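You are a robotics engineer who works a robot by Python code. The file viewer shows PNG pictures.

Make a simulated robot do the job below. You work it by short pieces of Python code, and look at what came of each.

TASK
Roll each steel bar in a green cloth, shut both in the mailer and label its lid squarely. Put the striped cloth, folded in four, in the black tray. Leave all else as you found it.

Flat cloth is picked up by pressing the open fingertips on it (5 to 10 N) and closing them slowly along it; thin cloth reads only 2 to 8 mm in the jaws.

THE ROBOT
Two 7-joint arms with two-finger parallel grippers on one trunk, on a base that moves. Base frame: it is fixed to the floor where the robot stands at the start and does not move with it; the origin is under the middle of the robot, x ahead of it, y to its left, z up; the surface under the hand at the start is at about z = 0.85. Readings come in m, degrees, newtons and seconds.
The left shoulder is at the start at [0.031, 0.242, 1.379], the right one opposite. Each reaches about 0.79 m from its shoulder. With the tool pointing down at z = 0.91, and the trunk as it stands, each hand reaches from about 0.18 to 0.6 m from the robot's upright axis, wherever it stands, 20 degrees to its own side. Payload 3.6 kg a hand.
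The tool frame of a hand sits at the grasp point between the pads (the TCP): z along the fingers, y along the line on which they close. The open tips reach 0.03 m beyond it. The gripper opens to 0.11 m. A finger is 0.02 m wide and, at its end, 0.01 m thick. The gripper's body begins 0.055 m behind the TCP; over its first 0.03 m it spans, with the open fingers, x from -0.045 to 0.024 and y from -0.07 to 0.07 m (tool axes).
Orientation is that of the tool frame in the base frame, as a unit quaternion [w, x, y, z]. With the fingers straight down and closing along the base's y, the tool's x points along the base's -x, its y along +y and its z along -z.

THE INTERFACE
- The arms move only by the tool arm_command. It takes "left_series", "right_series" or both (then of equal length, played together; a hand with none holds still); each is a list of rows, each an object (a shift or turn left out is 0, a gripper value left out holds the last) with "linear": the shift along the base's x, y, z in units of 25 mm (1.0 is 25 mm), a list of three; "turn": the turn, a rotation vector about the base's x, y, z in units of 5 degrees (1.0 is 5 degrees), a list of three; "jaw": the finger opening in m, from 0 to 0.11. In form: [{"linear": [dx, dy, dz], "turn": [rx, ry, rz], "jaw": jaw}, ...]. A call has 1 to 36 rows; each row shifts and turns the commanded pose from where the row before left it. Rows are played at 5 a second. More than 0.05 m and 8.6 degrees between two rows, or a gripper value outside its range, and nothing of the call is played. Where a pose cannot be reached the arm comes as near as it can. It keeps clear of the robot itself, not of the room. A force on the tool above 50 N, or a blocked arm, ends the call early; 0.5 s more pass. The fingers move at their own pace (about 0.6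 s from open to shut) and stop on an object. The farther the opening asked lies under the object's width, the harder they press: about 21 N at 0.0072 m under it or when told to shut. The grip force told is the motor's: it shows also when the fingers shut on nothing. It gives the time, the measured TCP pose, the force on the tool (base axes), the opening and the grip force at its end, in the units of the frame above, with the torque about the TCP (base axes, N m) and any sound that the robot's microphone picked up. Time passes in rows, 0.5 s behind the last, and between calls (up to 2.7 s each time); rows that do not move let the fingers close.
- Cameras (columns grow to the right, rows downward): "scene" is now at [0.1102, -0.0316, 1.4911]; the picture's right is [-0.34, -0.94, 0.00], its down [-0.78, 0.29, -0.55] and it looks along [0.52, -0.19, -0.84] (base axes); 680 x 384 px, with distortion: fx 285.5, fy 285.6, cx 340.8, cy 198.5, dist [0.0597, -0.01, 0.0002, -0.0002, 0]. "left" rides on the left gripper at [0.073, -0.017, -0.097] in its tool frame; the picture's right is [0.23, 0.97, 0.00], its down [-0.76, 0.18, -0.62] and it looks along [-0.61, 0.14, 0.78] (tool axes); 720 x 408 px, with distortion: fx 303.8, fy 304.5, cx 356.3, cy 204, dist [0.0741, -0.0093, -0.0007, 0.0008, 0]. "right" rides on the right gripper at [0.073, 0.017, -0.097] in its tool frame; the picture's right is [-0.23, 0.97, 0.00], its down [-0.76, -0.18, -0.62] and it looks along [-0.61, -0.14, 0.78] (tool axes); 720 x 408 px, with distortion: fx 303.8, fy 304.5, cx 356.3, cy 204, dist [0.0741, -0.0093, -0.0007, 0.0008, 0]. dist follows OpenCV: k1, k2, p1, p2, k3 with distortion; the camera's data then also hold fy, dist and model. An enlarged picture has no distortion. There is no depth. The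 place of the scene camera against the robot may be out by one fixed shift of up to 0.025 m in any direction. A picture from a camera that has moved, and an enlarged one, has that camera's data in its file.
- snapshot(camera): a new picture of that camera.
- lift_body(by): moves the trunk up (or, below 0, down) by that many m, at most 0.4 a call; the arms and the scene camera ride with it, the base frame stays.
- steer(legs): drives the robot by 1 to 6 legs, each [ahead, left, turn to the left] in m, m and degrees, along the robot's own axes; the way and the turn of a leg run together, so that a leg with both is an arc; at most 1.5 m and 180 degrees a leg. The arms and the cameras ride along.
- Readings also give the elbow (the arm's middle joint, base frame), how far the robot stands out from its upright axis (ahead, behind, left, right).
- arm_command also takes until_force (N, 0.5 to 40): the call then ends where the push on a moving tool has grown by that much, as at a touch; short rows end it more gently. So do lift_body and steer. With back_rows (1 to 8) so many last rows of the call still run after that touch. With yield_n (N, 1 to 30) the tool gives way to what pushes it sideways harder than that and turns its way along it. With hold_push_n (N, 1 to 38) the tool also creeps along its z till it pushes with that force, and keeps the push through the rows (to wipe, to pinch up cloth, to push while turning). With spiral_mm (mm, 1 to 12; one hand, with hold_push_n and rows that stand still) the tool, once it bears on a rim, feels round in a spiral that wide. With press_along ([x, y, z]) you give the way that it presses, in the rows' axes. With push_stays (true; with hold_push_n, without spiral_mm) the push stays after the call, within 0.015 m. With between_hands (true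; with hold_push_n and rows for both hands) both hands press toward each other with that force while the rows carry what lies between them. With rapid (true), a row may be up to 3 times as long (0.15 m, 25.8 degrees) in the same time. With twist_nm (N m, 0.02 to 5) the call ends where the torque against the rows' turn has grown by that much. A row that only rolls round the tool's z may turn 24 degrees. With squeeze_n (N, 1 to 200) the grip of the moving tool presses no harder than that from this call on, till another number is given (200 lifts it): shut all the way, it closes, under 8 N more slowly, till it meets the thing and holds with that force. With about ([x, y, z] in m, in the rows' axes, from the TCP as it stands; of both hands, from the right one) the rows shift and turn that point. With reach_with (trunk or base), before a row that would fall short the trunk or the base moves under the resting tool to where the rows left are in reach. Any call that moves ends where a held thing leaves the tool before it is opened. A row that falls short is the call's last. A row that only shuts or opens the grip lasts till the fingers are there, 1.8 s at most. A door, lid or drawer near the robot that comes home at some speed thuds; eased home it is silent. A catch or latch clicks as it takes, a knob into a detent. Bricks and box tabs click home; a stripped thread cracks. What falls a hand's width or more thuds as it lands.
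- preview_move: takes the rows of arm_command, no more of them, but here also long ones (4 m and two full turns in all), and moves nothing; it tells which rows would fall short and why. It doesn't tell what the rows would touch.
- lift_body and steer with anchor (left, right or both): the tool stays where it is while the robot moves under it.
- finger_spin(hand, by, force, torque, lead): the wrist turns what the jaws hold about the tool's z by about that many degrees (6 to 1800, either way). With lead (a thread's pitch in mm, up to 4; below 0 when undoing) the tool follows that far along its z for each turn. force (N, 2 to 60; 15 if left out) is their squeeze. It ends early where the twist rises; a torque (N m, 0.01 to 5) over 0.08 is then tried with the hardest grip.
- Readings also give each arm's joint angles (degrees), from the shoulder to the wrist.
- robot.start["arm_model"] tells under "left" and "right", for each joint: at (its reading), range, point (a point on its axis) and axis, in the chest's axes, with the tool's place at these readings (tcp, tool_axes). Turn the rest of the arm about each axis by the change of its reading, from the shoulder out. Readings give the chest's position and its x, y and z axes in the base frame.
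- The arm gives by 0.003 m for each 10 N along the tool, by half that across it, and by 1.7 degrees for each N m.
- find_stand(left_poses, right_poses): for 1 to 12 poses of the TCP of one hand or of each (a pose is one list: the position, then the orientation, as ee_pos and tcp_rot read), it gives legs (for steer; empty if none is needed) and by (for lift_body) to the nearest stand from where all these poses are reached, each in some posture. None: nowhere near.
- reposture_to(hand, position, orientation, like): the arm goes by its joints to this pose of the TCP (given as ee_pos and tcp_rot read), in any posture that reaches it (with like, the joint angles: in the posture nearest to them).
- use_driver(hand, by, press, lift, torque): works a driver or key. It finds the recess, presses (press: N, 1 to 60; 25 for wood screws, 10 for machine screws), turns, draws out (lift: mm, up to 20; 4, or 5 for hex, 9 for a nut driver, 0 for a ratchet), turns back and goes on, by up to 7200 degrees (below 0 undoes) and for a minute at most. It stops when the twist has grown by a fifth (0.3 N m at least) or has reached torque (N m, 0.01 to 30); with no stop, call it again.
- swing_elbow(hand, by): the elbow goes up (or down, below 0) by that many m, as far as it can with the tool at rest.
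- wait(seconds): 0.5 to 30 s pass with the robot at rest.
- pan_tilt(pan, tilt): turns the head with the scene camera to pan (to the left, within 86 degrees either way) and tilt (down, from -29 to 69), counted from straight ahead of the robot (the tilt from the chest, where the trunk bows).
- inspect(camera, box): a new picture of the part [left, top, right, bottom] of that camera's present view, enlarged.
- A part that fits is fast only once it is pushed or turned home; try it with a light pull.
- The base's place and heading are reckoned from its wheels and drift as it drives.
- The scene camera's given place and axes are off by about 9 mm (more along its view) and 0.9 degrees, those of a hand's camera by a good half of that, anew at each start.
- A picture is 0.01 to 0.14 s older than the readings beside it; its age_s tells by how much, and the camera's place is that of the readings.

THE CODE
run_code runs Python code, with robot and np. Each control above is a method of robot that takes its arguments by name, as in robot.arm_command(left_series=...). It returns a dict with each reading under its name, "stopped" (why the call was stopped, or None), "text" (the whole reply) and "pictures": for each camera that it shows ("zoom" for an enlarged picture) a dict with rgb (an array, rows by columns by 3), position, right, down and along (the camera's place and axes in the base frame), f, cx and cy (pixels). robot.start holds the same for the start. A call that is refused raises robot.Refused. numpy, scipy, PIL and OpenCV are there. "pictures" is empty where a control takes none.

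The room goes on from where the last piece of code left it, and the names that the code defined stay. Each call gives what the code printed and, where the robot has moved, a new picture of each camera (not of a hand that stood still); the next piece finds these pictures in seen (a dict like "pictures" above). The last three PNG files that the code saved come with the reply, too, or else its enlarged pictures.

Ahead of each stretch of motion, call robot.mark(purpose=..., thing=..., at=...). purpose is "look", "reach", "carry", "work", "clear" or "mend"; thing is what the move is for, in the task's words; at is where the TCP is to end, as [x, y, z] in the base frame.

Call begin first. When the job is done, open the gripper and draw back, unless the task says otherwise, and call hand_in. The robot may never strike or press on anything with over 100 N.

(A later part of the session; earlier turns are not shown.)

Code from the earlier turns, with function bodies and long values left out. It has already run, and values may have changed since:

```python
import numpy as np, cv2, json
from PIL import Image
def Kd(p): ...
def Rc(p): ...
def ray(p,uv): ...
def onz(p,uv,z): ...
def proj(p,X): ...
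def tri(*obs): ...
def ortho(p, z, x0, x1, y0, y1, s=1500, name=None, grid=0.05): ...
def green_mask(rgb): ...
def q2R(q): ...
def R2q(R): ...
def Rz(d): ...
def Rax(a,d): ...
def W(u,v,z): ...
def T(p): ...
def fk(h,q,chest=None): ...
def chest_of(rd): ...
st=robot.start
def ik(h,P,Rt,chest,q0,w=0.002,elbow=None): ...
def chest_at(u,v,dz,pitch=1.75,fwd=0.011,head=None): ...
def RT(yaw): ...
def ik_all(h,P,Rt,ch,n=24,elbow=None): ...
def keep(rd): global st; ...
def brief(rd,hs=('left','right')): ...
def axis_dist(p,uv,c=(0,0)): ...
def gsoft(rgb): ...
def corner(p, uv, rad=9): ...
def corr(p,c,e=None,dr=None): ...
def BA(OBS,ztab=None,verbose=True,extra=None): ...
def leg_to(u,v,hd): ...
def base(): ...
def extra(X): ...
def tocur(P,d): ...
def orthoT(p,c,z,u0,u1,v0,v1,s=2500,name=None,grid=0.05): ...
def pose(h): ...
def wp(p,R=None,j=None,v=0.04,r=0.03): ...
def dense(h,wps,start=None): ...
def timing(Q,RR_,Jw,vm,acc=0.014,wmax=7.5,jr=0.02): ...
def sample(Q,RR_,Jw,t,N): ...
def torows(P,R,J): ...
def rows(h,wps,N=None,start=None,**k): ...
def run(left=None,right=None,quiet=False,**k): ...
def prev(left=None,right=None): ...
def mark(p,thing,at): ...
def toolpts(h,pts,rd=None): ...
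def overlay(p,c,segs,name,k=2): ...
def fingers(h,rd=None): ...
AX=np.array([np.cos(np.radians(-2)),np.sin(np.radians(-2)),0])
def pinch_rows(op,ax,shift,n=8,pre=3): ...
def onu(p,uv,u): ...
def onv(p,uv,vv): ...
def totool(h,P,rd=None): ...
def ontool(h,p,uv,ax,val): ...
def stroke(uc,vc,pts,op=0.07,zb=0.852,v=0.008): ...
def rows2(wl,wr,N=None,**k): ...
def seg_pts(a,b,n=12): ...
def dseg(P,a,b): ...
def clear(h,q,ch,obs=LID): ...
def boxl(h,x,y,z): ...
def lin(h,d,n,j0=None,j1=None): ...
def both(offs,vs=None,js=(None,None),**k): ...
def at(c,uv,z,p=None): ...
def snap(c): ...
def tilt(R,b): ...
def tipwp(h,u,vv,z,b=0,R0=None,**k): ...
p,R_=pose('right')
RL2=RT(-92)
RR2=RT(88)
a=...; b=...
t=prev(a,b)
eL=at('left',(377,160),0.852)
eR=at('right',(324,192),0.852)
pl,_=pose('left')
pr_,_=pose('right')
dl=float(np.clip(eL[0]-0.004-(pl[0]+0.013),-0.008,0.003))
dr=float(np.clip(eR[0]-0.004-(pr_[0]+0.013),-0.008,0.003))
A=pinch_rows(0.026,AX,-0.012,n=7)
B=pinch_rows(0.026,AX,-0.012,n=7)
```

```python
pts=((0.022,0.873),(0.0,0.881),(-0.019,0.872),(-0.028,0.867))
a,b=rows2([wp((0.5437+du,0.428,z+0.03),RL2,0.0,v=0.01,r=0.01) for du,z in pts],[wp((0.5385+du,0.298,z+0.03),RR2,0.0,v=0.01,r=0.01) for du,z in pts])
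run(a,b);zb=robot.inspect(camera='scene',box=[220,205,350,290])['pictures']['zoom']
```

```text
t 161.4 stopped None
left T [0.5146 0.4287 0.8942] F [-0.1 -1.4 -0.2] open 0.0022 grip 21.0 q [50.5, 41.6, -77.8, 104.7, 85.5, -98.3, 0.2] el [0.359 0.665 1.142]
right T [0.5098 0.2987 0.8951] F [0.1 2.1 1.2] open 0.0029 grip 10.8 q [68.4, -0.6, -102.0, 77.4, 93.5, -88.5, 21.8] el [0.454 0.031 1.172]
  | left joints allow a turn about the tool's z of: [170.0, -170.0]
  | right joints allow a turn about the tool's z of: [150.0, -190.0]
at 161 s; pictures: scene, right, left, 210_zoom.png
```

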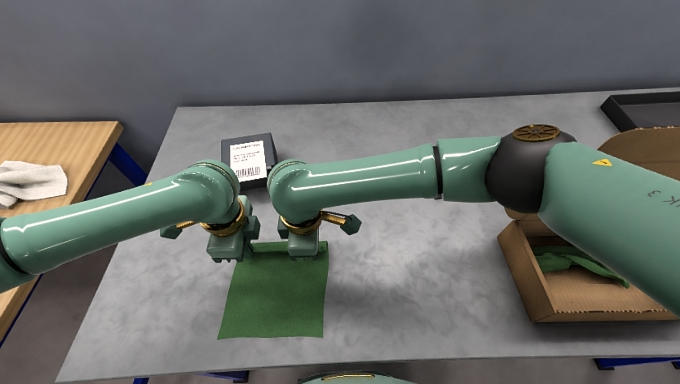

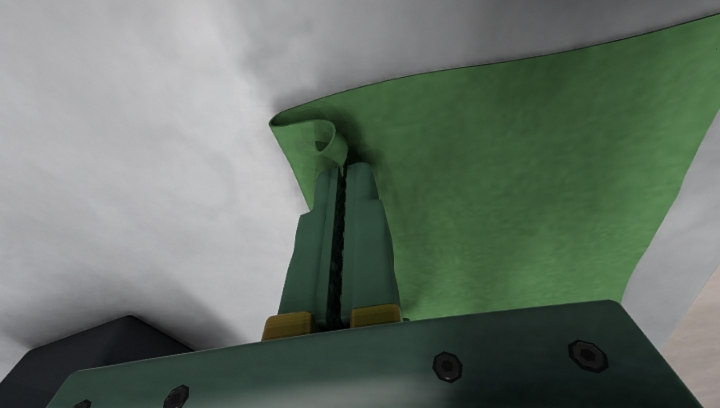

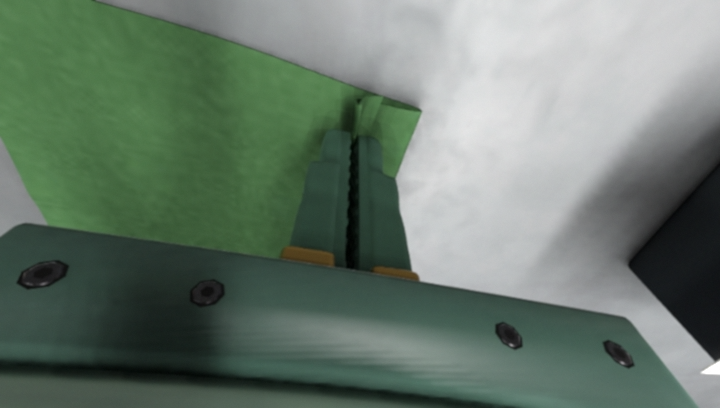

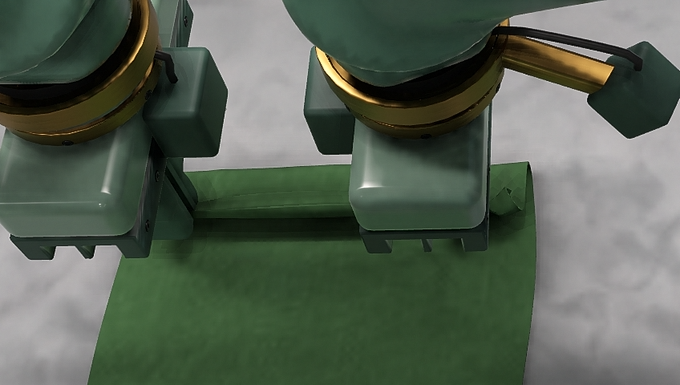

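```python
A=lin('left',(-0.002,0.0,-0.005),2,0,0)+lin('left',(-0.012,0,0),2,0.003,0.024)+lin('left',(-0.012,0,0.001),2,0.024,0.026)
run(A,A,quiet=True)
mark('reach','second green cloth (near corners, both hands)',(0.374,0.432,0.884))
a,b=rows2([wp((0.475,0.429,0.93),RL2,0.026,v=0.025,r=0.025),wp((0.376,0.433,0.925),r=0.02),wp((0.376,0.433,0.8865),v=0.013)],
          [wp((0.47,0.299,0.93),RR2,0.026,v=0.025,r=0.025),wp((0.372,0.303,0.925),r=0.02),wp((0.372,0.303,0.8865),v=0.013)])
t=prev(a,b)
if 'every row' in t: run(a,b)
zb=robot.inspect(camera='scene',box=[220,205,350,290])['pictures']['zoom']
```

```text
preview 9 rows: every row is in reach
t 165.5 stopped None
left T [0.3773 0.4308 0.8844] F [-0.5 -0.2 -0.2] open 0.0256 grip 0.2 q [40.0, 51.0, -85.7, 128.3, 70.3, -98.7, 17.8] el [0.304 0.703 1.138]
right T [0.3724 0.3014 0.8858] F [0.4 0.1 0.4] open 0.0261 grip 0.0 q [65.9, -1.9, -111.5, 99.1, 86.1, -91.0, 49.2] el [0.447 0.035 1.157]
  | left joints allow a turn about the tool's z of: [210.0, -160.0]
  | right joints allow a turn about the tool's z of: [120.0, -220.0]
at 166 s; pictures: scene, right, left, 215_zoom.png
```

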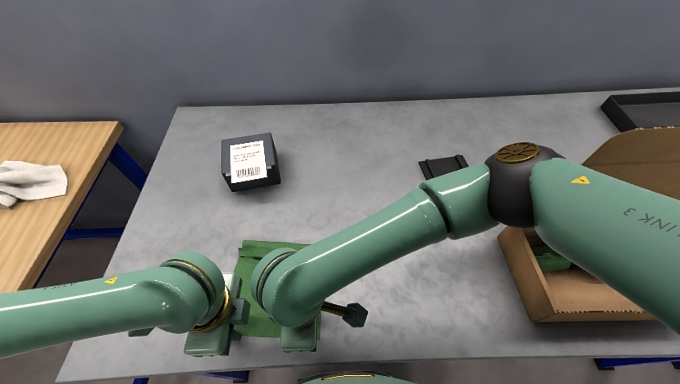

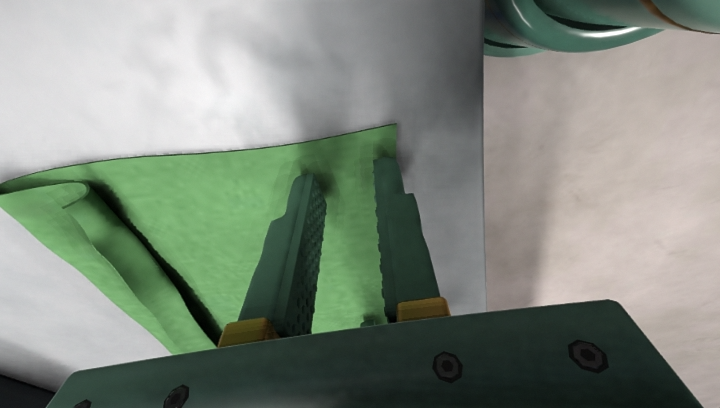

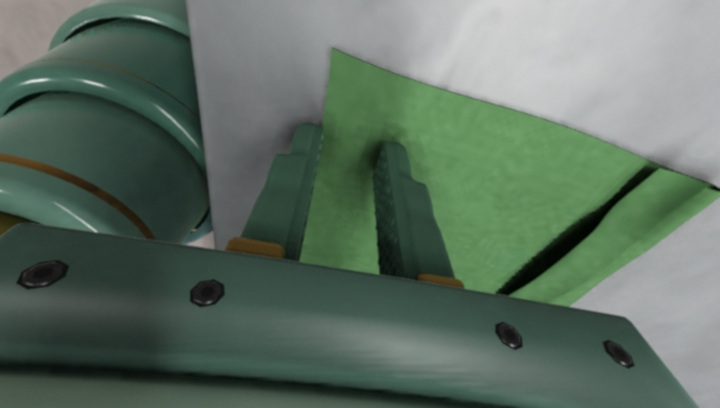

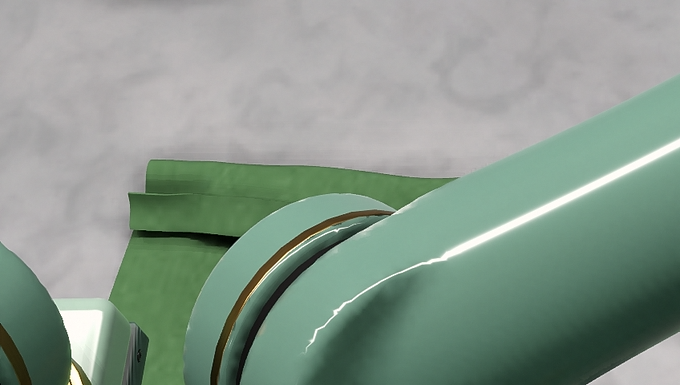

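```python
eL=at('left',(323,120),0.852);eR=at('right',(396,152),0.852)
print(eL,eR,'flap near',at('left',(652,170),0.854),at('left',(520,285),0.854),at('right',(92,185),0.854),at('right',(215,325),0.854),'far',at('scene',(148,162),0.862,zb),at('scene',(440,180),0.862,zb))
pl,_=pose('left');pr_,_=pose('right')
dl=float(np.clip(eL[0]+0.004-(pl[0]-0.013),-0.004,0.008));dr=float(np.clip(eR[0]+0.004-(pr_[0]-0.013),-0.004,0.008));print(dl,dr)
mark('work','second green cloth (pinch the near corners, fold them over the bar)',(0.615,0.42,0.895))
A=pinch_rows(0.026,AX,0.012,n=7);B=pinch_rows(0.026,AX,0.012,n=7)
A[0]=dict(linear=(W(dl,0,0)/0.025).tolist(),jaw=0.026);B[0]=dict(linear=(W(dr,0,0)/0.025).tolist(),jaw=0.026)
run(A,B,hold_push_n=6);
```

```text
[0.3651 0.4422 0.852 ] [0.3481 0.2963 0.852 ] flap near [0.5171 0.4472 0.854 ] [0.5056 0.3562 0.854 ] [0.4876 0.2743 0.854 ] [0.5013 0.3979 0.854 ] far [0.5437 0.4431 0.862 ] [0.527  0.3044 0.862 ]
0.004801762781523111 -0.004
t 168.1 stopped None
left T [0.394  0.4298 0.8821] F [-1.7 -0.6  4.6] open 0.0025 grip 14.6 q [41.1, 50.0, -84.6, 125.2, 72.0, -97.3, 14.8] el [0.316 0.702 1.136]
right T [0.3813 0.3022 0.8821] F [-0.6  1.3  6.9] open 0.0022 grip 14.0 q [65.6, -1.4, -111.2, 97.6, 85.7, -90.0, 47.0] el [0.445 0.03  1.156]
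  | left joints allow a turn about the tool's z of: [190.0, -160.0]
  | right joints allow a turn about the tool's z of: [120.0, -220.0]
at 168 s; pictures: scene, right, left
```

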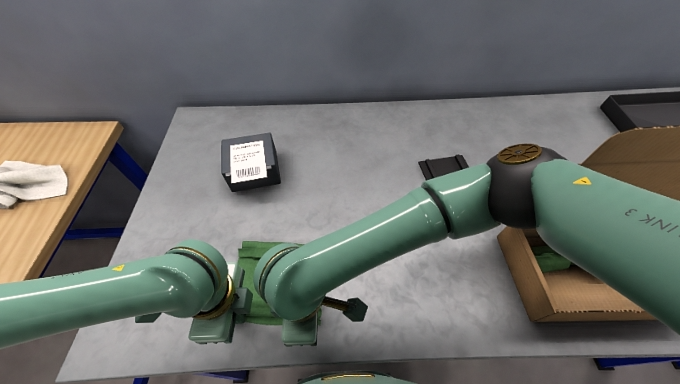

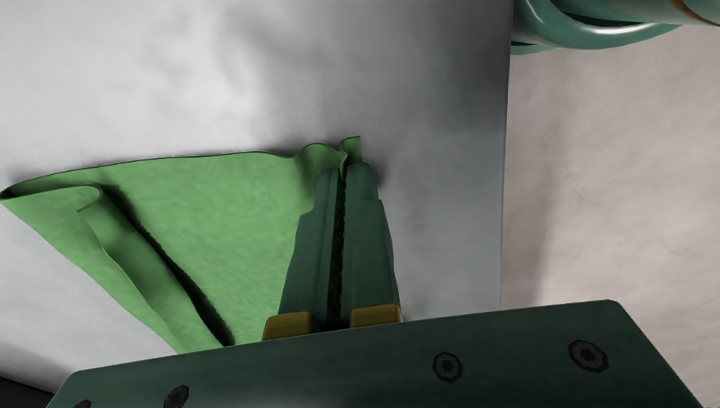

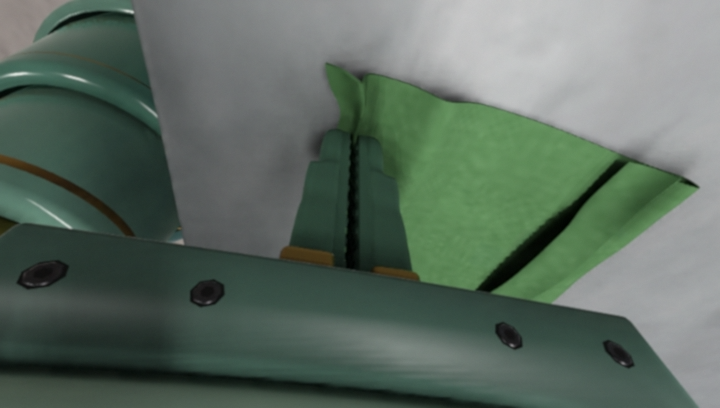

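```python
d7=np.array([np.cos(np.radians(-7)),np.sin(np.radians(-7)),0])
def arcw(p0,L,R_,end):
    pts=((0.030,0.070),(L-0.03,L-0.006),(L+0.045,L-0.03),(end-0.004,0.04),(end,0.013))
    return [wp(np.array([p0[0],p0[1],0])+d7*s_+[0,0,0.852+z+0.03],R_,0.0,v=0.025 if i<4 else 0.012,r=0.04) for i,(s_,z) in enumerate(pts)]
pl,_=pose('left');pr_,_=pose('right')
RL3=RT(-96);RR3=RT(84)
a,b=rows2(arcw(pl,0.125,RL3,0.226),arcw(pr_,0.121,RR3,0.22));t=prev(a,b)
if 'every row' in t:
    run(a,b);zb=robot.inspect(camera='scene',box=[220,190,360,280])['pictures']['zoom']
```

```text
preview 16 rows: every row is in reach
t 171.7 stopped None
left T [0.6178 0.4016 0.8922] F [-0.5  0.6  0. ] open 0.0024 grip 15.2 q [56.8, 26.7, -74.6, 77.3, 88.4, -97.0, -17.8] el [0.415 0.596 1.142]
right T [0.6002 0.2751 0.8929] F [-0.4  0.1  0.4] open 0.0022 grip 14.0 q [68.5, -3.4, -96.6, 56.1, 96.2, -86.5, 5.4] el [0.452 0.044 1.179]
  | left joints allow a turn about the tool's z of: [150.0, -190.0]
  | right joints allow a turn about the tool's z of: [170.0, -170.0]
at 172 s; pictures: scene, right, left, 221_zoom.png
```

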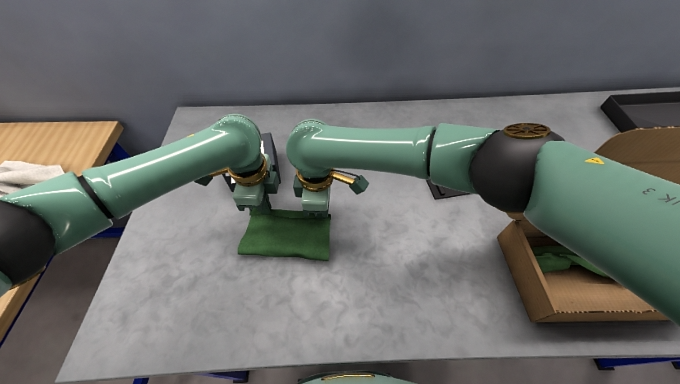

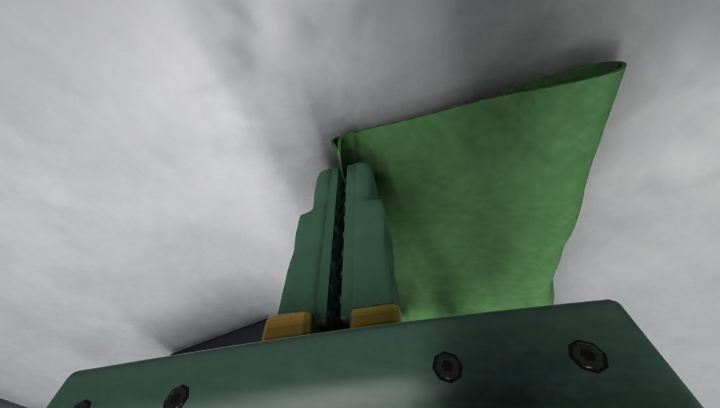

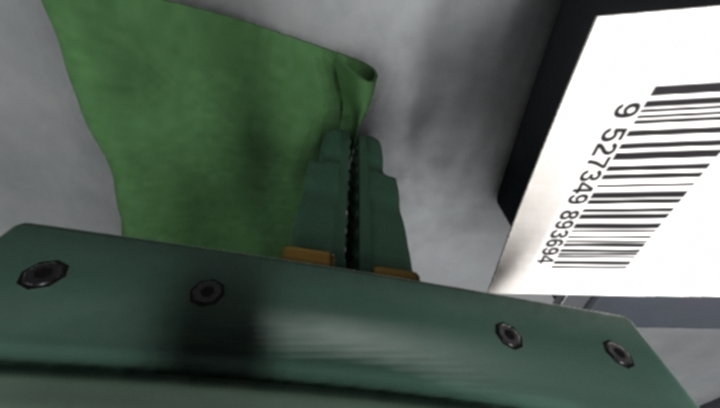

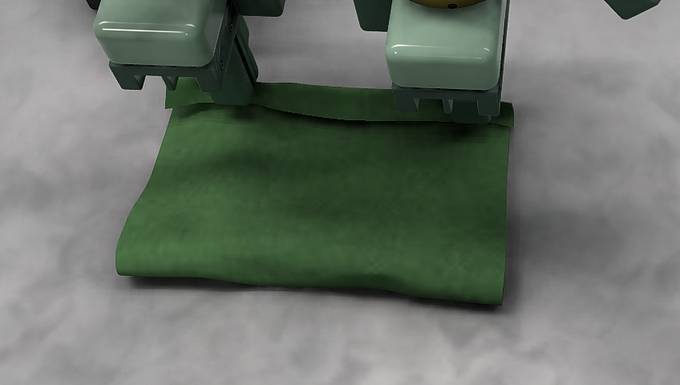

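```python
S7=dict(seen);st7=st
nb=[at('scene',uv,0.858,zb) for uv in ((118,273),(200,278),(300,287),(380,291),(502,303))];print(nb)
A=[dict(linear=(W(-0.001,0,0.001)/0.025).tolist(),jaw=0.02)]
run(A,A,quiet=True)
mark('reach','second steel bar in its cloth',(0.521,0.358,0.886))
a,b=rows2([wp((0.612,0.403,0.94),RL3,0.022,v=0.02,r=0.02),wp((0.52,0.52,0.975),RT(-92),0.026)],[wp((0.60,0.277,0.935),RR3,0.025,v=0.02,r=0.02),wp((0.521,0.358,0.935),RT(83),0.06)])
t=prev(a,b)
if 'every row' in t:
    run(a,b);zb=robot.inspect(camera='scene',box=[220,190,360,280])['pictures']['zoom']
```

```text
[array([0.5158, 0.4495, 0.858 ]), array([0.511 , 0.4088, 0.858 ]), array([0.5037, 0.3594, 0.858 ]), array([0.4996, 0.3202, 0.858 ]), array([0.4903, 0.261 , 0.858 ])]
preview 8 rows: every row is in reach
t 175.5 stopped None
left T [0.5205 0.5209 0.9759] F [-0.1 -0.1 -1. ] open 0.0254 grip 0.0 q [56.4, 58.5, -72.3, 113.6, 98.8, -101.7, -7.7] el [0.327 0.731 1.203]
right T [0.5195 0.356  0.9365] F [ 0.1 -0.2  1. ] open 0.0594 grip 0.1 q [71.5, -10.5, -98.7, 67.9, 99.3, -93.5, 27.2] el [0.452 0.081 1.195]
  | left joints allow a turn about the tool's z of: [160.0, -180.0]
  | right joints allow a turn about the tool's z of: [160.0, -200.0]
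at 175 s; pictures: scene, right, left, 226_zoom.png
```

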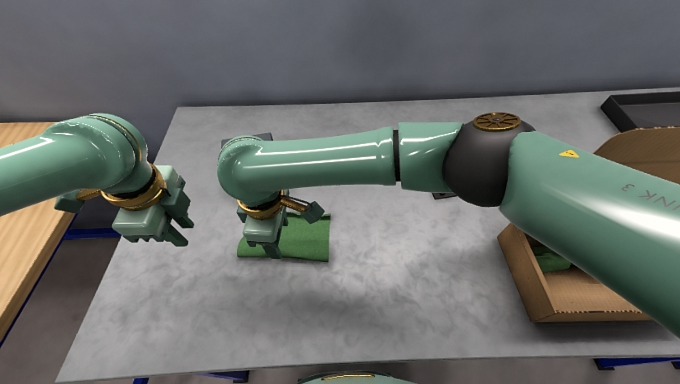

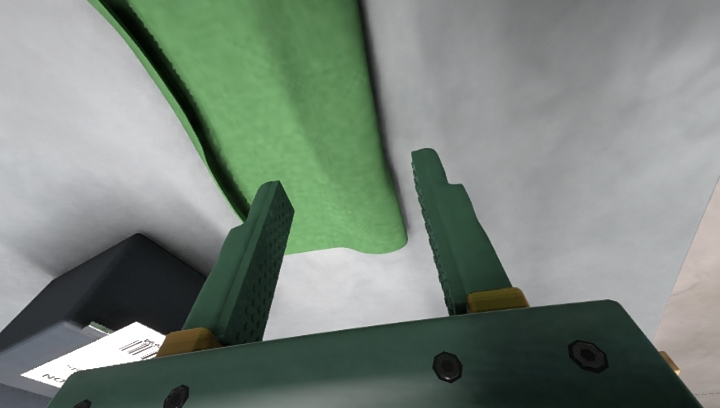

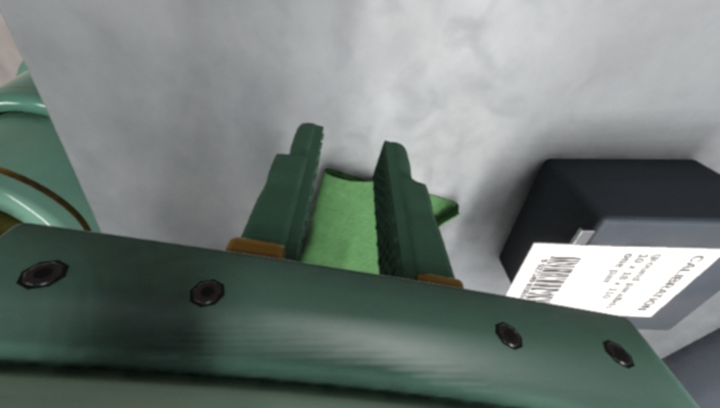

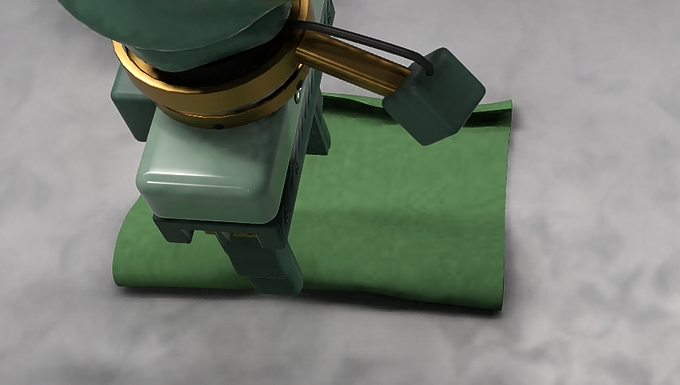

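```python
mark('reach','second steel bar in its cloth',(0.519,0.357,0.884))
b=rows('right',[wp((0.519,0.357,0.884),RT(83),0.05,v=0.014)])+[dict(jaw=0.038),dict(jaw=0.026),dict(jaw=0.0)]
run(right=b)
assert 0.016<st['right_opening']<0.04 and not st['stopped']
mark('work','second green cloth (roll: bring its end under the bar)',(0.565,0.22,0.888))
RR2=RT(90);RL2=RT(-90)
b=rows('right',[wp((0.515,0.35,0.975),None,0.0,v=0.025,r=0.04),wp((0.43,0.23,1.005),RR2,v=0.03)])
t=prev(right=b)
if 'every row' in t:
    run(right=b);zb=robot.inspect(camera='scene',box=[260,210,440,340])['pictures']['zoom']
```

```text
t 178.6 stopped None
right T [0.5187 0.3579 0.8843] F [ 0.7 -0.   0.1] open 0.021 grip 21.0 q [65.1, -13.4, -100.1, 58.1, 93.4, -87.9, 20.0] el [0.435 0.096 1.165]
  | right joints allow a turn about the tool's z of: [150.0, -190.0]
preview 10 rows: every row is in reach
t 181.1 stopped None
right T [0.4314 0.2285 1.0049] F [ 0.1 -0.1 -1. ] open 0.021 grip 20.6 q [81.9, 14.7, -102.1, 117.1, 102.8, -97.8, 44.8] el [ 0.478 -0.055  1.244]
  | right joints allow a turn about the tool's z of: [130.0, -220.0]
at 181 s; pictures: scene, right, 231_zoom.png
```

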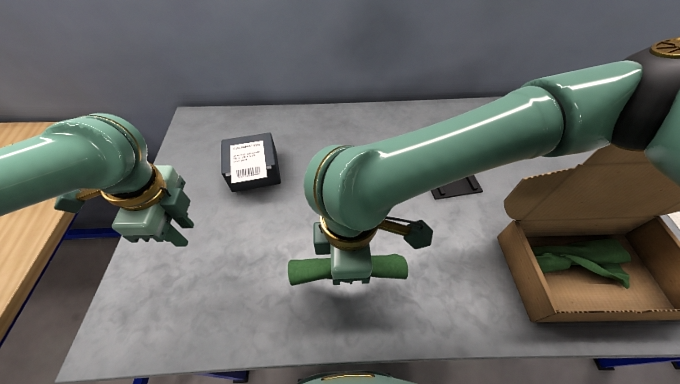

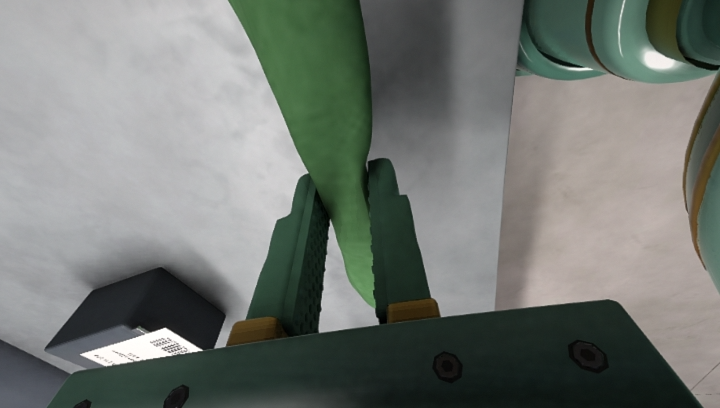

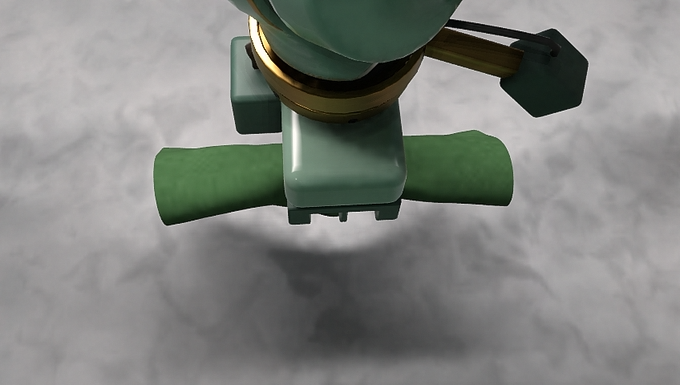

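```python
wr=[tipwp('right',0.447,0.225,0.957,15,v=0.02,r=0.015),tipwp('right',0.497,0.222,0.942,15,v=0.015),tipwp('right',0.542,0.22,0.914,8,v=0.018),tipwp('right',0.572,0.22,0.859,0,v=0.016)]
b=rows('right',wr);t=prev(right=b)
if 'every row' in t:
    run(right=b);zb=robot.inspect(camera='scene',box=[270,190,420,290])['pictures']['zoom']
    orthoT(zb,'scene',0.853,0.46,0.64,0.09,0.35,3400,'a.png',0.02)
```

```text
preview 14 rows: every row is in reach
t 186.0 stopped None
right T [0.5728 0.2207 0.8881] F [-0.   0.3 -2.1] open 0.021 grip 21.1 q [69.6, 9.1, -100.2, 74.5, 94.8, -84.9, 5.6] el [ 0.459 -0.023  1.179]
  | right joints allow a turn about the tool's z of: [170.0, -170.0]
at 186 s; pictures: scene, right, a.png
```

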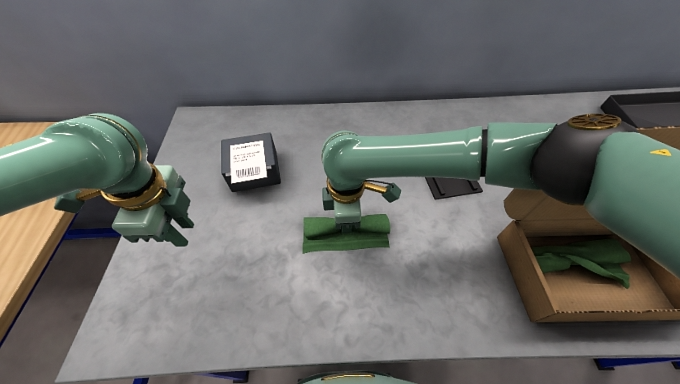

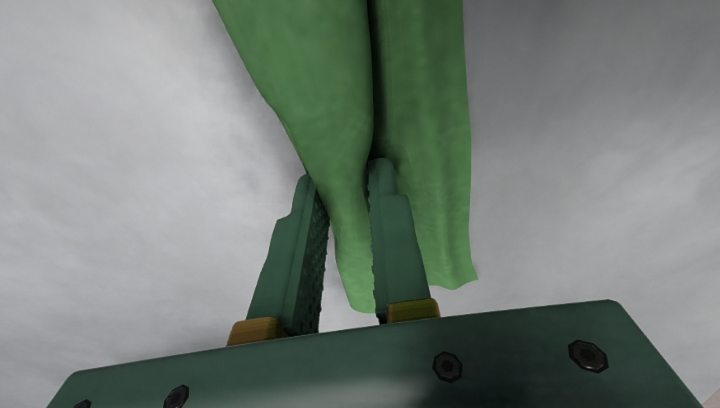

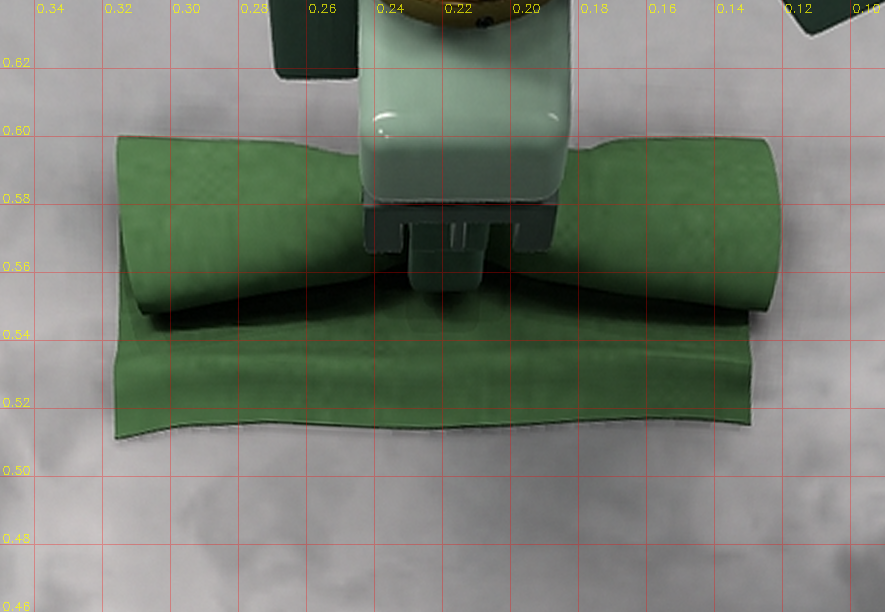

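```python
mark('clear','second rolled bar',(0.572,0.22,0.925))
run(right=[dict(linear=[0,0,-0.05]),dict(linear=[0,0,0],jaw=0.038)],quiet=True)
mark('reach','second green cloth (last strip, both hands)',(0.529,0.281,0.884))
a,b=rows2([wp((0.525,0.42,0.96),RL2,0.026,v=0.04),wp((0.5285,0.284,0.925),j=0.023,r=0.015,v=0.035),wp((0.5285,0.281,0.8845),v=0.012)],[wp((0.571,0.22,0.93),RR2,0.038,v=0.02,r=0.015),wp((0.5295,0.163,0.925),j=0.023,r=0.015),wp((0.5295,0.163,0.8845),v=0.012)])
t=prev(a,b)
if 'every row' in t:
    run(a,b)
    mark('work','second green cloth (pinch the last strip and fold it over)',(0.585,0.281,0.902))
    pr=pinch_rows(0.023,np.array([1.,0,0]),0.0105,n=6)
    run(pr,pr,hold_push_n=6)
    pl,_=pose('left');pr_,_=pose('right')
    if min(st['left_opening'],st['right_opening'])>0.001:
        pts=((0.543,0.872),(0.558,0.880),(0.582,0.876))
        a,b=rows2([wp((u,pl[1],z+0.03),RL2,0.0,v=0.008,r=0.008) for u,z in pts],[wp((u,pr_[1],z+0.03),RR2,0.0,v=0.008,r=0.008) for u,z in pts])
        run(a,b)
    zb=robot.inspect(camera='scene',box=[280,195,410,280])['pictures']['zoom']
```

```text
preview 12 rows: every row is in reach
t 189.5 stopped None
left T [0.5275 0.2808 0.8838] F [ 0.5  0.2 -0.1] open 0.0236 grip 0.0 q [53.9, 17.0, -82.4, 89.0, 84.2, -102.2, 13.0] el [0.413 0.545 1.118]
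right T [0.5291 0.1615 0.8847] F [0.9 0.4 0.8] open 0.0237 grip 0.0 q [68.8, 22.4, -102.4, 93.1, 88.6, -83.6, 12.1] el [ 0.445 -0.095  1.18 ]
  | left joints allow a turn about the tool's z of: [180.0, -160.0]
  | right joints allow a turn about the tool's z of: [160.0, -180.0]
t 191.9 stopped None
left T [0.5389 0.2821 0.8821] F [-1.4  0.   5. ] open 0.0023 grip 21.3 q [54.3, 16.0, -81.8, 86.0, 84.3, -101.3, 10.4] el [0.416 0.539 1.122]
right T [0.5395 0.1624 0.882 ] F [-1.  -0.4  6. ] open 0.0022 grip 13.9 q [68.6, 21.7, -101.8, 90.3, 89.4, -83.1, 9.8] el [ 0.445 -0.09   1.18 ]
  | left joints allow a turn about the tool's z of: [180.0, -160.0]
  | right joints allow a turn about the tool's z of: [160.0, -180.0]
t 194.7 stopped None
left T [0.5814 0.2829 0.9034] F [ 0.  -1.   1.1] open 0.0023 grip 20.9 q [58.1, 13.7, -79.2, 78.7, 87.8, -102.1, 4.9] el [0.428 0.524 1.137]
right T [0.581 0.161 0.903] F [ 0.2  0.4 -0.4] open 0.0022 grip 14.0 q [71.5, 19.3, -99.1, 82.8, 95.3, -85.6, 3.2] el [ 0.457 -0.077  1.194]
  | left joints allow a turn about the tool's z of: [170.0, -170.0]
  | right joints allow a turn about the tool's z of: [170.0, -170.0]
at 195 s; pictures: scene, right, left, 242_zoom.png
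```

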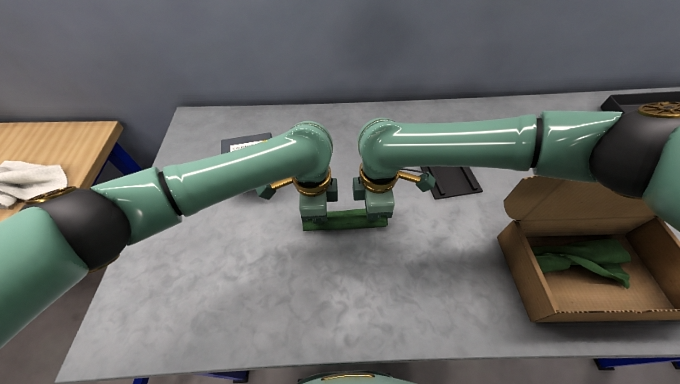

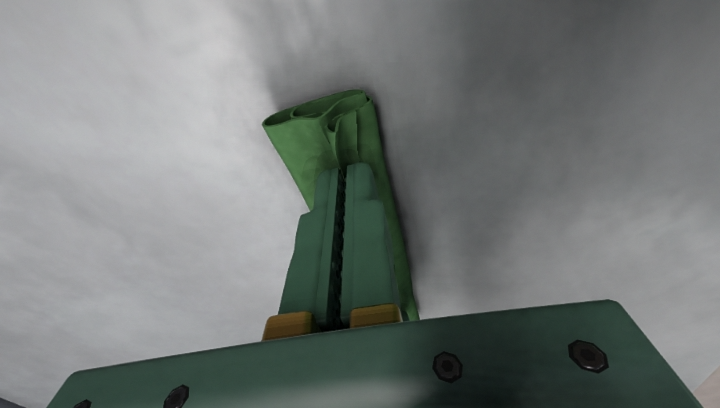

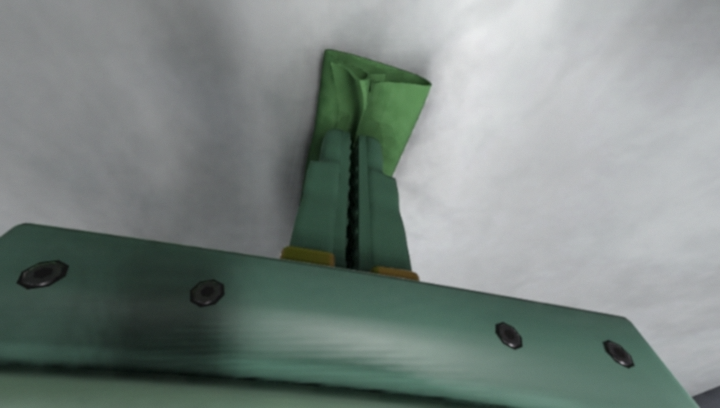

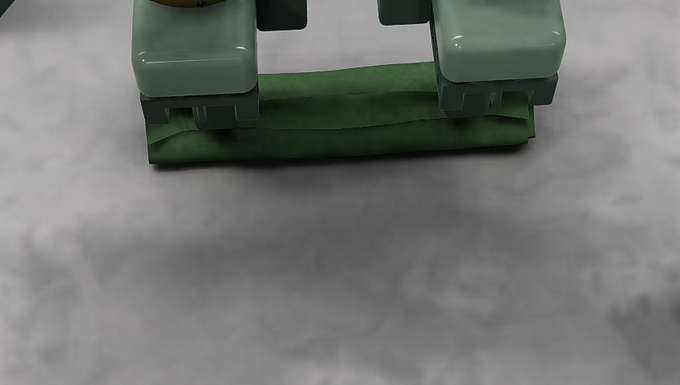

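```python
mark('work','second green cloth (smooth the end down on the roll)',(0.617,0.282,0.896))
a=lin('left',(0.008,0,-0.004),2,0,0)+lin('left',(0.006,0,-0.001),2,0.003,0.026)+lin('left',(0.028,0,-0.002),4,0.026,0.026)
run(a,a)
mark('reach','second rolled bar',(0.582,0.222,0.93))
a,b=rows2([wp((0.62,0.285,0.945),RL2,0.03,v=0.025,r=0.02),wp((0.50,0.42,1.02))],[wp((0.62,0.163,0.94),RR2,0.04,v=0.025,r=0.02),wp((0.582,0.222,0.935),j=0.06)])
run(a,b);zb=robot.inspect(camera='scene',box=[280,195,410,280])['pictures']['zoom']
```

```text
t 196.7 stopped None
left T [0.6247 0.2824 0.8964] F [-0.2 -0.4 -0.1] open 0.0264 grip 0.1 q [59.7, 8.2, -76.9, 64.0, 87.0, -98.6, -5.7] el [0.436 0.496 1.139]
right T [0.6241 0.1622 0.898 ] F [-0.2  0.4  0.1] open 0.026 grip 0.0 q [70.6, 14.7, -96.4, 69.0, 97.6, -85.0, -6.9] el [ 0.461 -0.052  1.187]
  | left joints allow a turn about the tool's z of: [160.0, -180.0]
  | right joints allow a turn about the tool's z of: [180.0, -160.0]
t 199.0 stopped None
left T [0.4979 0.4199 1.0203] F [0.9 0.3 0.1] open 0.0303 grip 0.1 q [65.6, 46.3, -77.6, 121.5, 106.8, -113.4, 19.8] el [0.384 0.687 1.205]
right T [0.5816 0.2215 0.9342] F [-0.  -0.7 -0.1] open 0.0593 grip 0.1 q [74.1, 10.8, -97.8, 79.1, 99.6, -90.0, 8.3] el [ 0.469 -0.034  1.205]
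  | left joints allow a turn about the tool's z of: [200.0, -150.0]
  | right joints allow a turn about the tool's z of: [180.0, -180.0]
at 199 s; pictures: scene, right, left, 246_zoom.png
```

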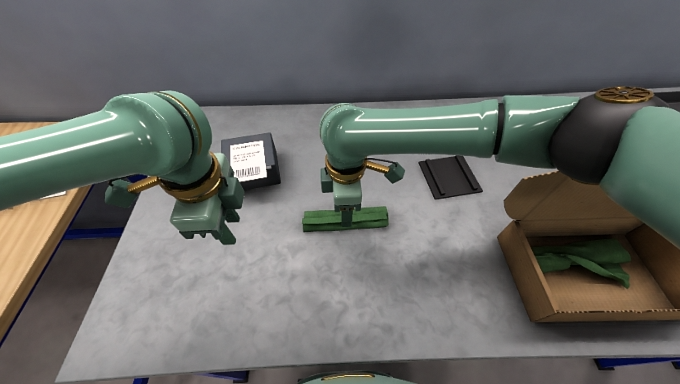

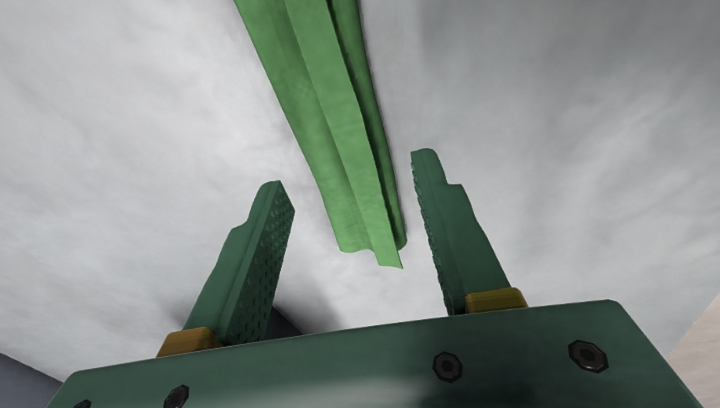

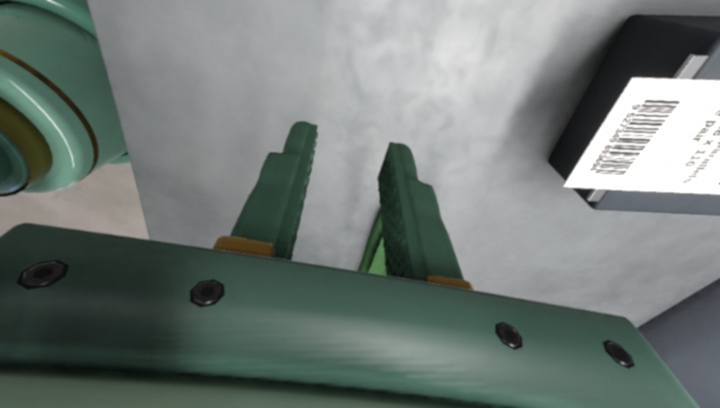

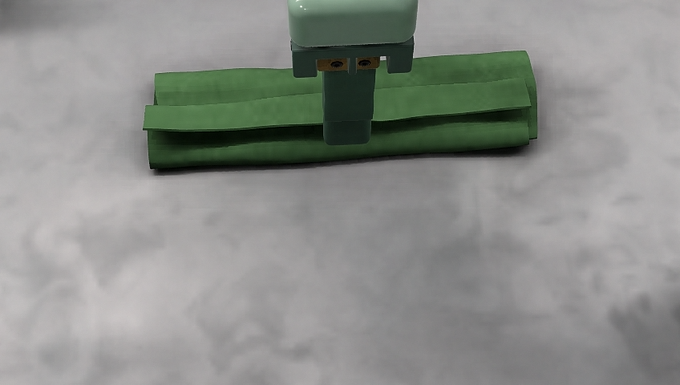

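```python
S8=dict(seen)
print([at('right',uv,0.856) for uv in ((359,2),(390,160),(406,243))],[at('scene',uv,0.862,zb) for uv in ((153,120),(533,95))])
mark('reach','second rolled bar',(0.577,0.222,0.885))
b=rows('right',[wp((0.577,0.222,0.8845),RT(90.5),0.052,v=0.014)])+[dict(jaw=0.036),dict(jaw=0.0)]
run(right=b)
assert 0.016<st['right_opening']<0.04 and not st['stopped']
mark('carry','second rolled bar into the mailer',(0.44,-0.232,0.89))
wr=[wp((0.57,0.22,0.95),None,0.0,v=0.025,r=0.04),wp((0.43,0.08,1.01),RR2,r=0.06),wp((0.41,-0.20,1.01),r=0.04),tipwp('right',0.402,-0.232,0.935,-6,v=0.025)]
b=rows('right',wr);t=prev(right=b)
if 'every row' in t:
    run(right=b);zb=robot.inspect(camera='scene',box=[490,200,680,330])['pictures']['zoom']
```

```text
[array([0.5634, 0.1623, 0.856 ]), array([0.5633, 0.2467, 0.856 ]), array([0.5639, 0.3245, 0.856 ])] [array([0.5841, 0.3136, 0.862 ]), array([0.5882, 0.1243, 0.862 ])]
t 202.1 stopped None
right T [0.5772 0.2229 0.8834] F [-0.4 -0.2  2. ] open 0.0218 grip 21.2 q [68.4, 8.7, -98.7, 73.0, 93.6, -85.1, 3.9] el [ 0.459 -0.022  1.176]
  | right joints allow a turn about the tool's z of: [170.0, -170.0]
preview 19 rows: every row is in reach
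t 206.5 stopped None
right T [ 0.4036 -0.2309  0.9671] F [-0.3 -0.3 -1.5] open 0.022 grip 21.7 q [75.9, 92.7, -104.0, 115.1, 101.7, -78.8, -42.7] el [ 0.187 -0.318  1.302]
  | right joints allow a turn about the tool's z of: [210.0, -130.0]
at 206 s; pictures: scene, right, 251_zoom.png
```

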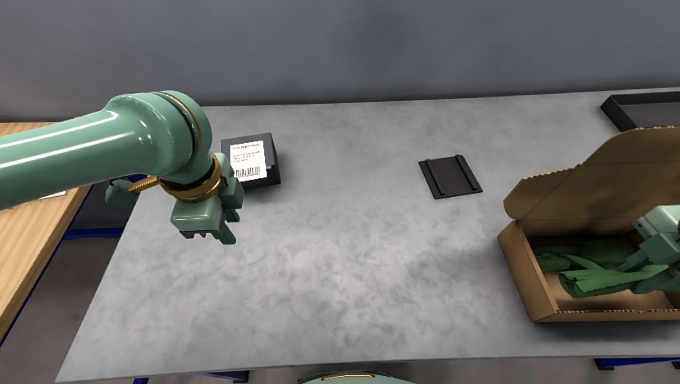

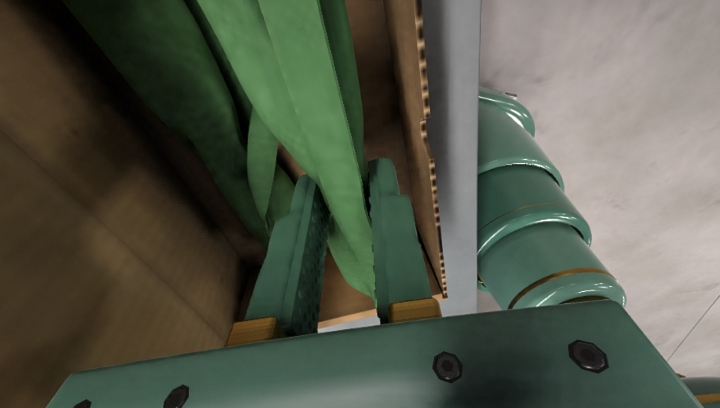

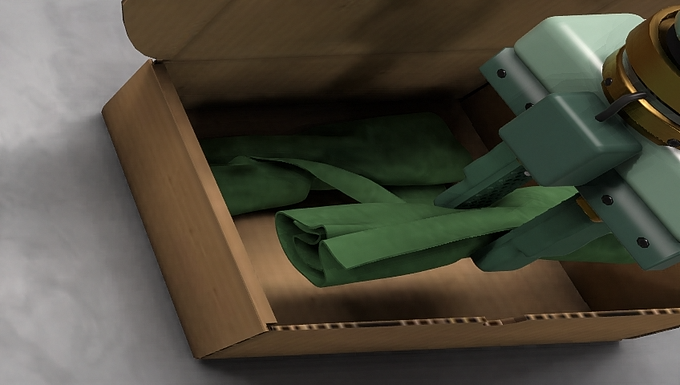

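```python
b=rows('right',[tipwp('right',0.402,-0.231,0.8605,-6,v=0.018,r=0.004),tipwp('right',0.436,-0.231,0.8585,0,v=0.01)]);run(right=b)
mark('clear','second rolled bar',(0.44,-0.23,0.99))
p,R_=pose('right')
b=[dict(linear=(W(-0.002,0,0)/0.025).tolist(),jaw=0.036),dict(linear=[0,0,0],jaw=0.036)]+rows('right',[wp(p+[0,0,0.018],None,0.036,v=0.012,r=0.006),wp(p+[0.018,0,0.026],v=0.012,r=0.008),wp(p+[0.012,0,0.06],v=0.02,r=0.02),wp((0.40,-0.23,1.03),RR2,0.036)])
for r_ in b: r_['jaw']=max(r_['jaw'],0.036)
run(right=b);zb=robot.inspect(camera='scene',box=[490,200,680,330])['pictures']['zoom']
```

```text
t 208.5 stopped None
right T [ 0.4379 -0.2327  0.889 ] F [-1.4 -0.4  0.7] open 0.022 grip 21.3 q [73.6, 81.8, -114.0, 103.4, 89.3, -57.0, -46.4] el [ 0.236 -0.308  1.276]
  | right joints allow a turn about the tool's z of: [220.0, -120.0]
t 211.3 stopped None
right T [ 0.3974 -0.2292  1.0299] F [ 0.5 -0.3 -0.4] open 0.036 grip 0.1 q [82.0, 102.5, -99.3, 125.2, 104.6, -85.4, -40.8] el [ 0.137 -0.315  1.313]
  | right joints allow a turn about the tool's z of: [210.0, -130.0]
at 211 s; pictures: scene, right, 255_zoom.png
```

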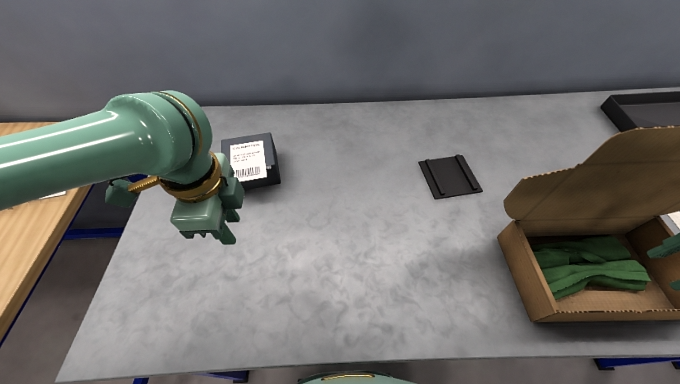

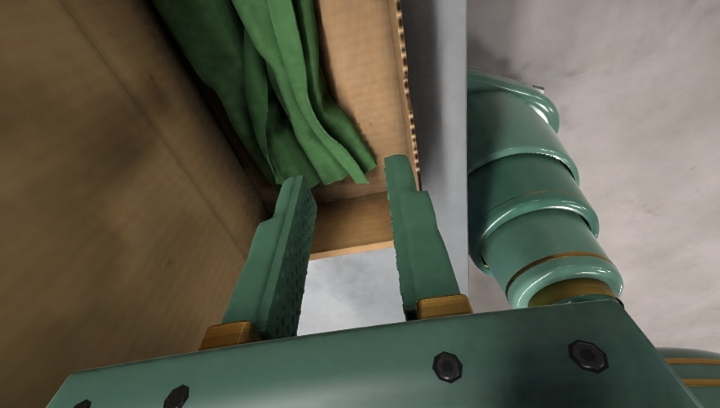

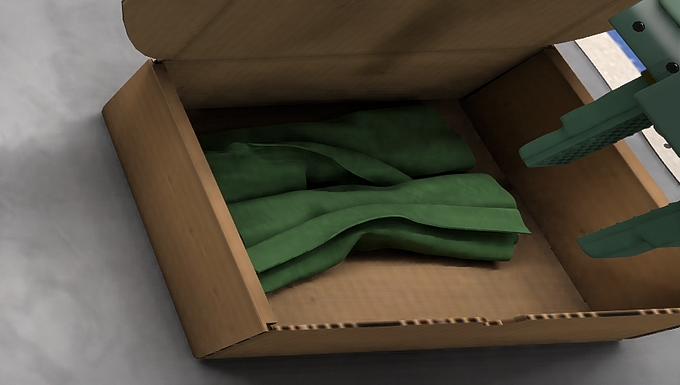

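```python
print('foot',[at('scene',uv,0.0) for uv in ((597,368),(615,369),(679,366))])
lg=leg_to(0.07,-0.234,0);print(lg)
mark('reach','mailer (tuck flap)',(0.529,-0.10,1.135))
keep(robot.steer(legs=[lg]));brief(st);print(base())
keep(robot.pan_tilt(pan=0,tilt=46))
```

```text
foot [array([ 0.3285, -0.8061,  0.    ]), array([ 0.3236, -0.8749, -0.    ]), array([ 0.3287, -1.1307,  0.    ])]
[-0.062322590929485375, -0.4753099193474278, -0.1999999999999993]
t 215.3 stopped None
left T [ 0.4417 -0.0626  1.0199] F [-0.1 -0.  -0.5] open 0.0303 grip 0.1 q [65.7, 46.2, -77.6, 121.3, 106.9, -113.4, 19.7] el [0.329 0.205 1.207]
right T [ 0.3373 -0.7107  1.0294] F [-0.1 -0.2 -0.3] open 0.036 grip 0.1 q [81.9, 102.4, -99.3, 125.2, 104.7, -85.4, -40.9] el [ 0.073 -0.796  1.314]
(array([ 0.0728, -0.2469]), -0.10000000000000142)
at 216 s; pictures: scene, right, left
```

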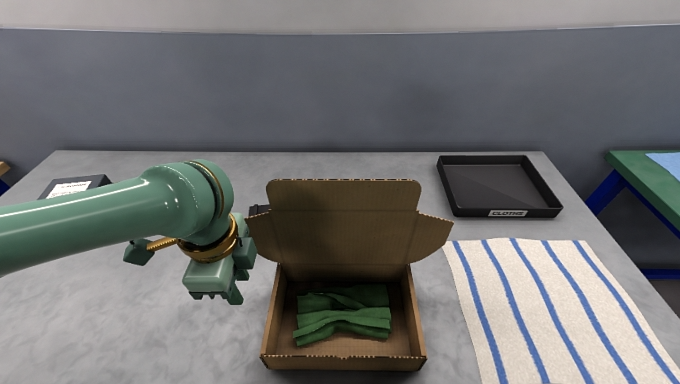

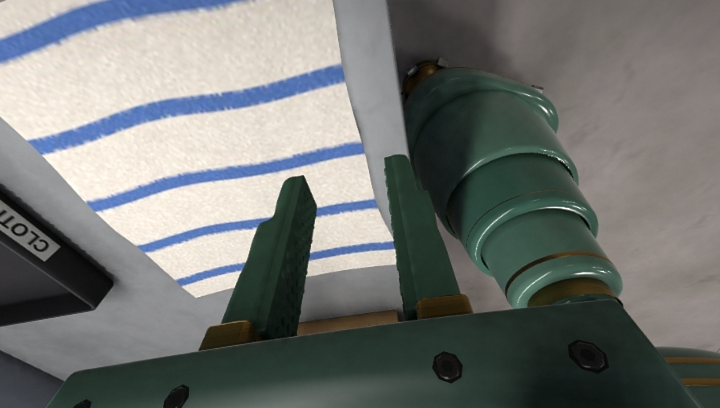

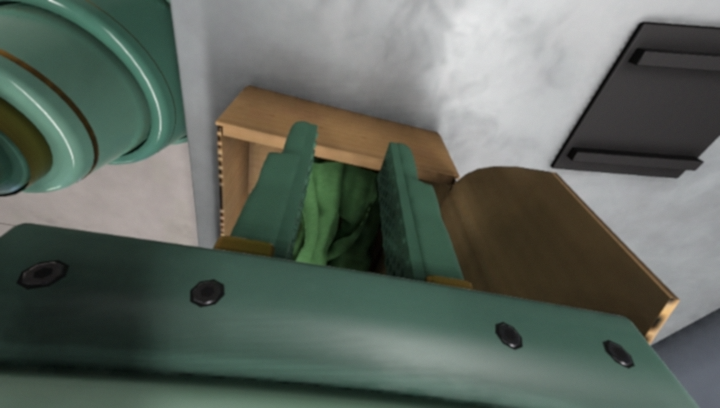

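```python
S9=dict(seen)
m1=robot.inspect(camera='scene',box=[235,168,465,298])['pictures']['zoom']
m2=robot.inspect(camera='scene',box=[235,250,465,380])['pictures']['zoom']
m3=robot.inspect(camera='left',box=[190,70,700,359])['pictures']['zoom']
for m,n in ((m1,'a'),(m2,'b'),(m3,'c')):
    Image.fromarray(m['rgb']).resize((m['rgb'].shape[1]*2,m['rgb'].shape[0]*2),Image.LANCZOS).save(n+'.png')
```

```text
at 216 s; pictures: a.png, b.png, c.png
```

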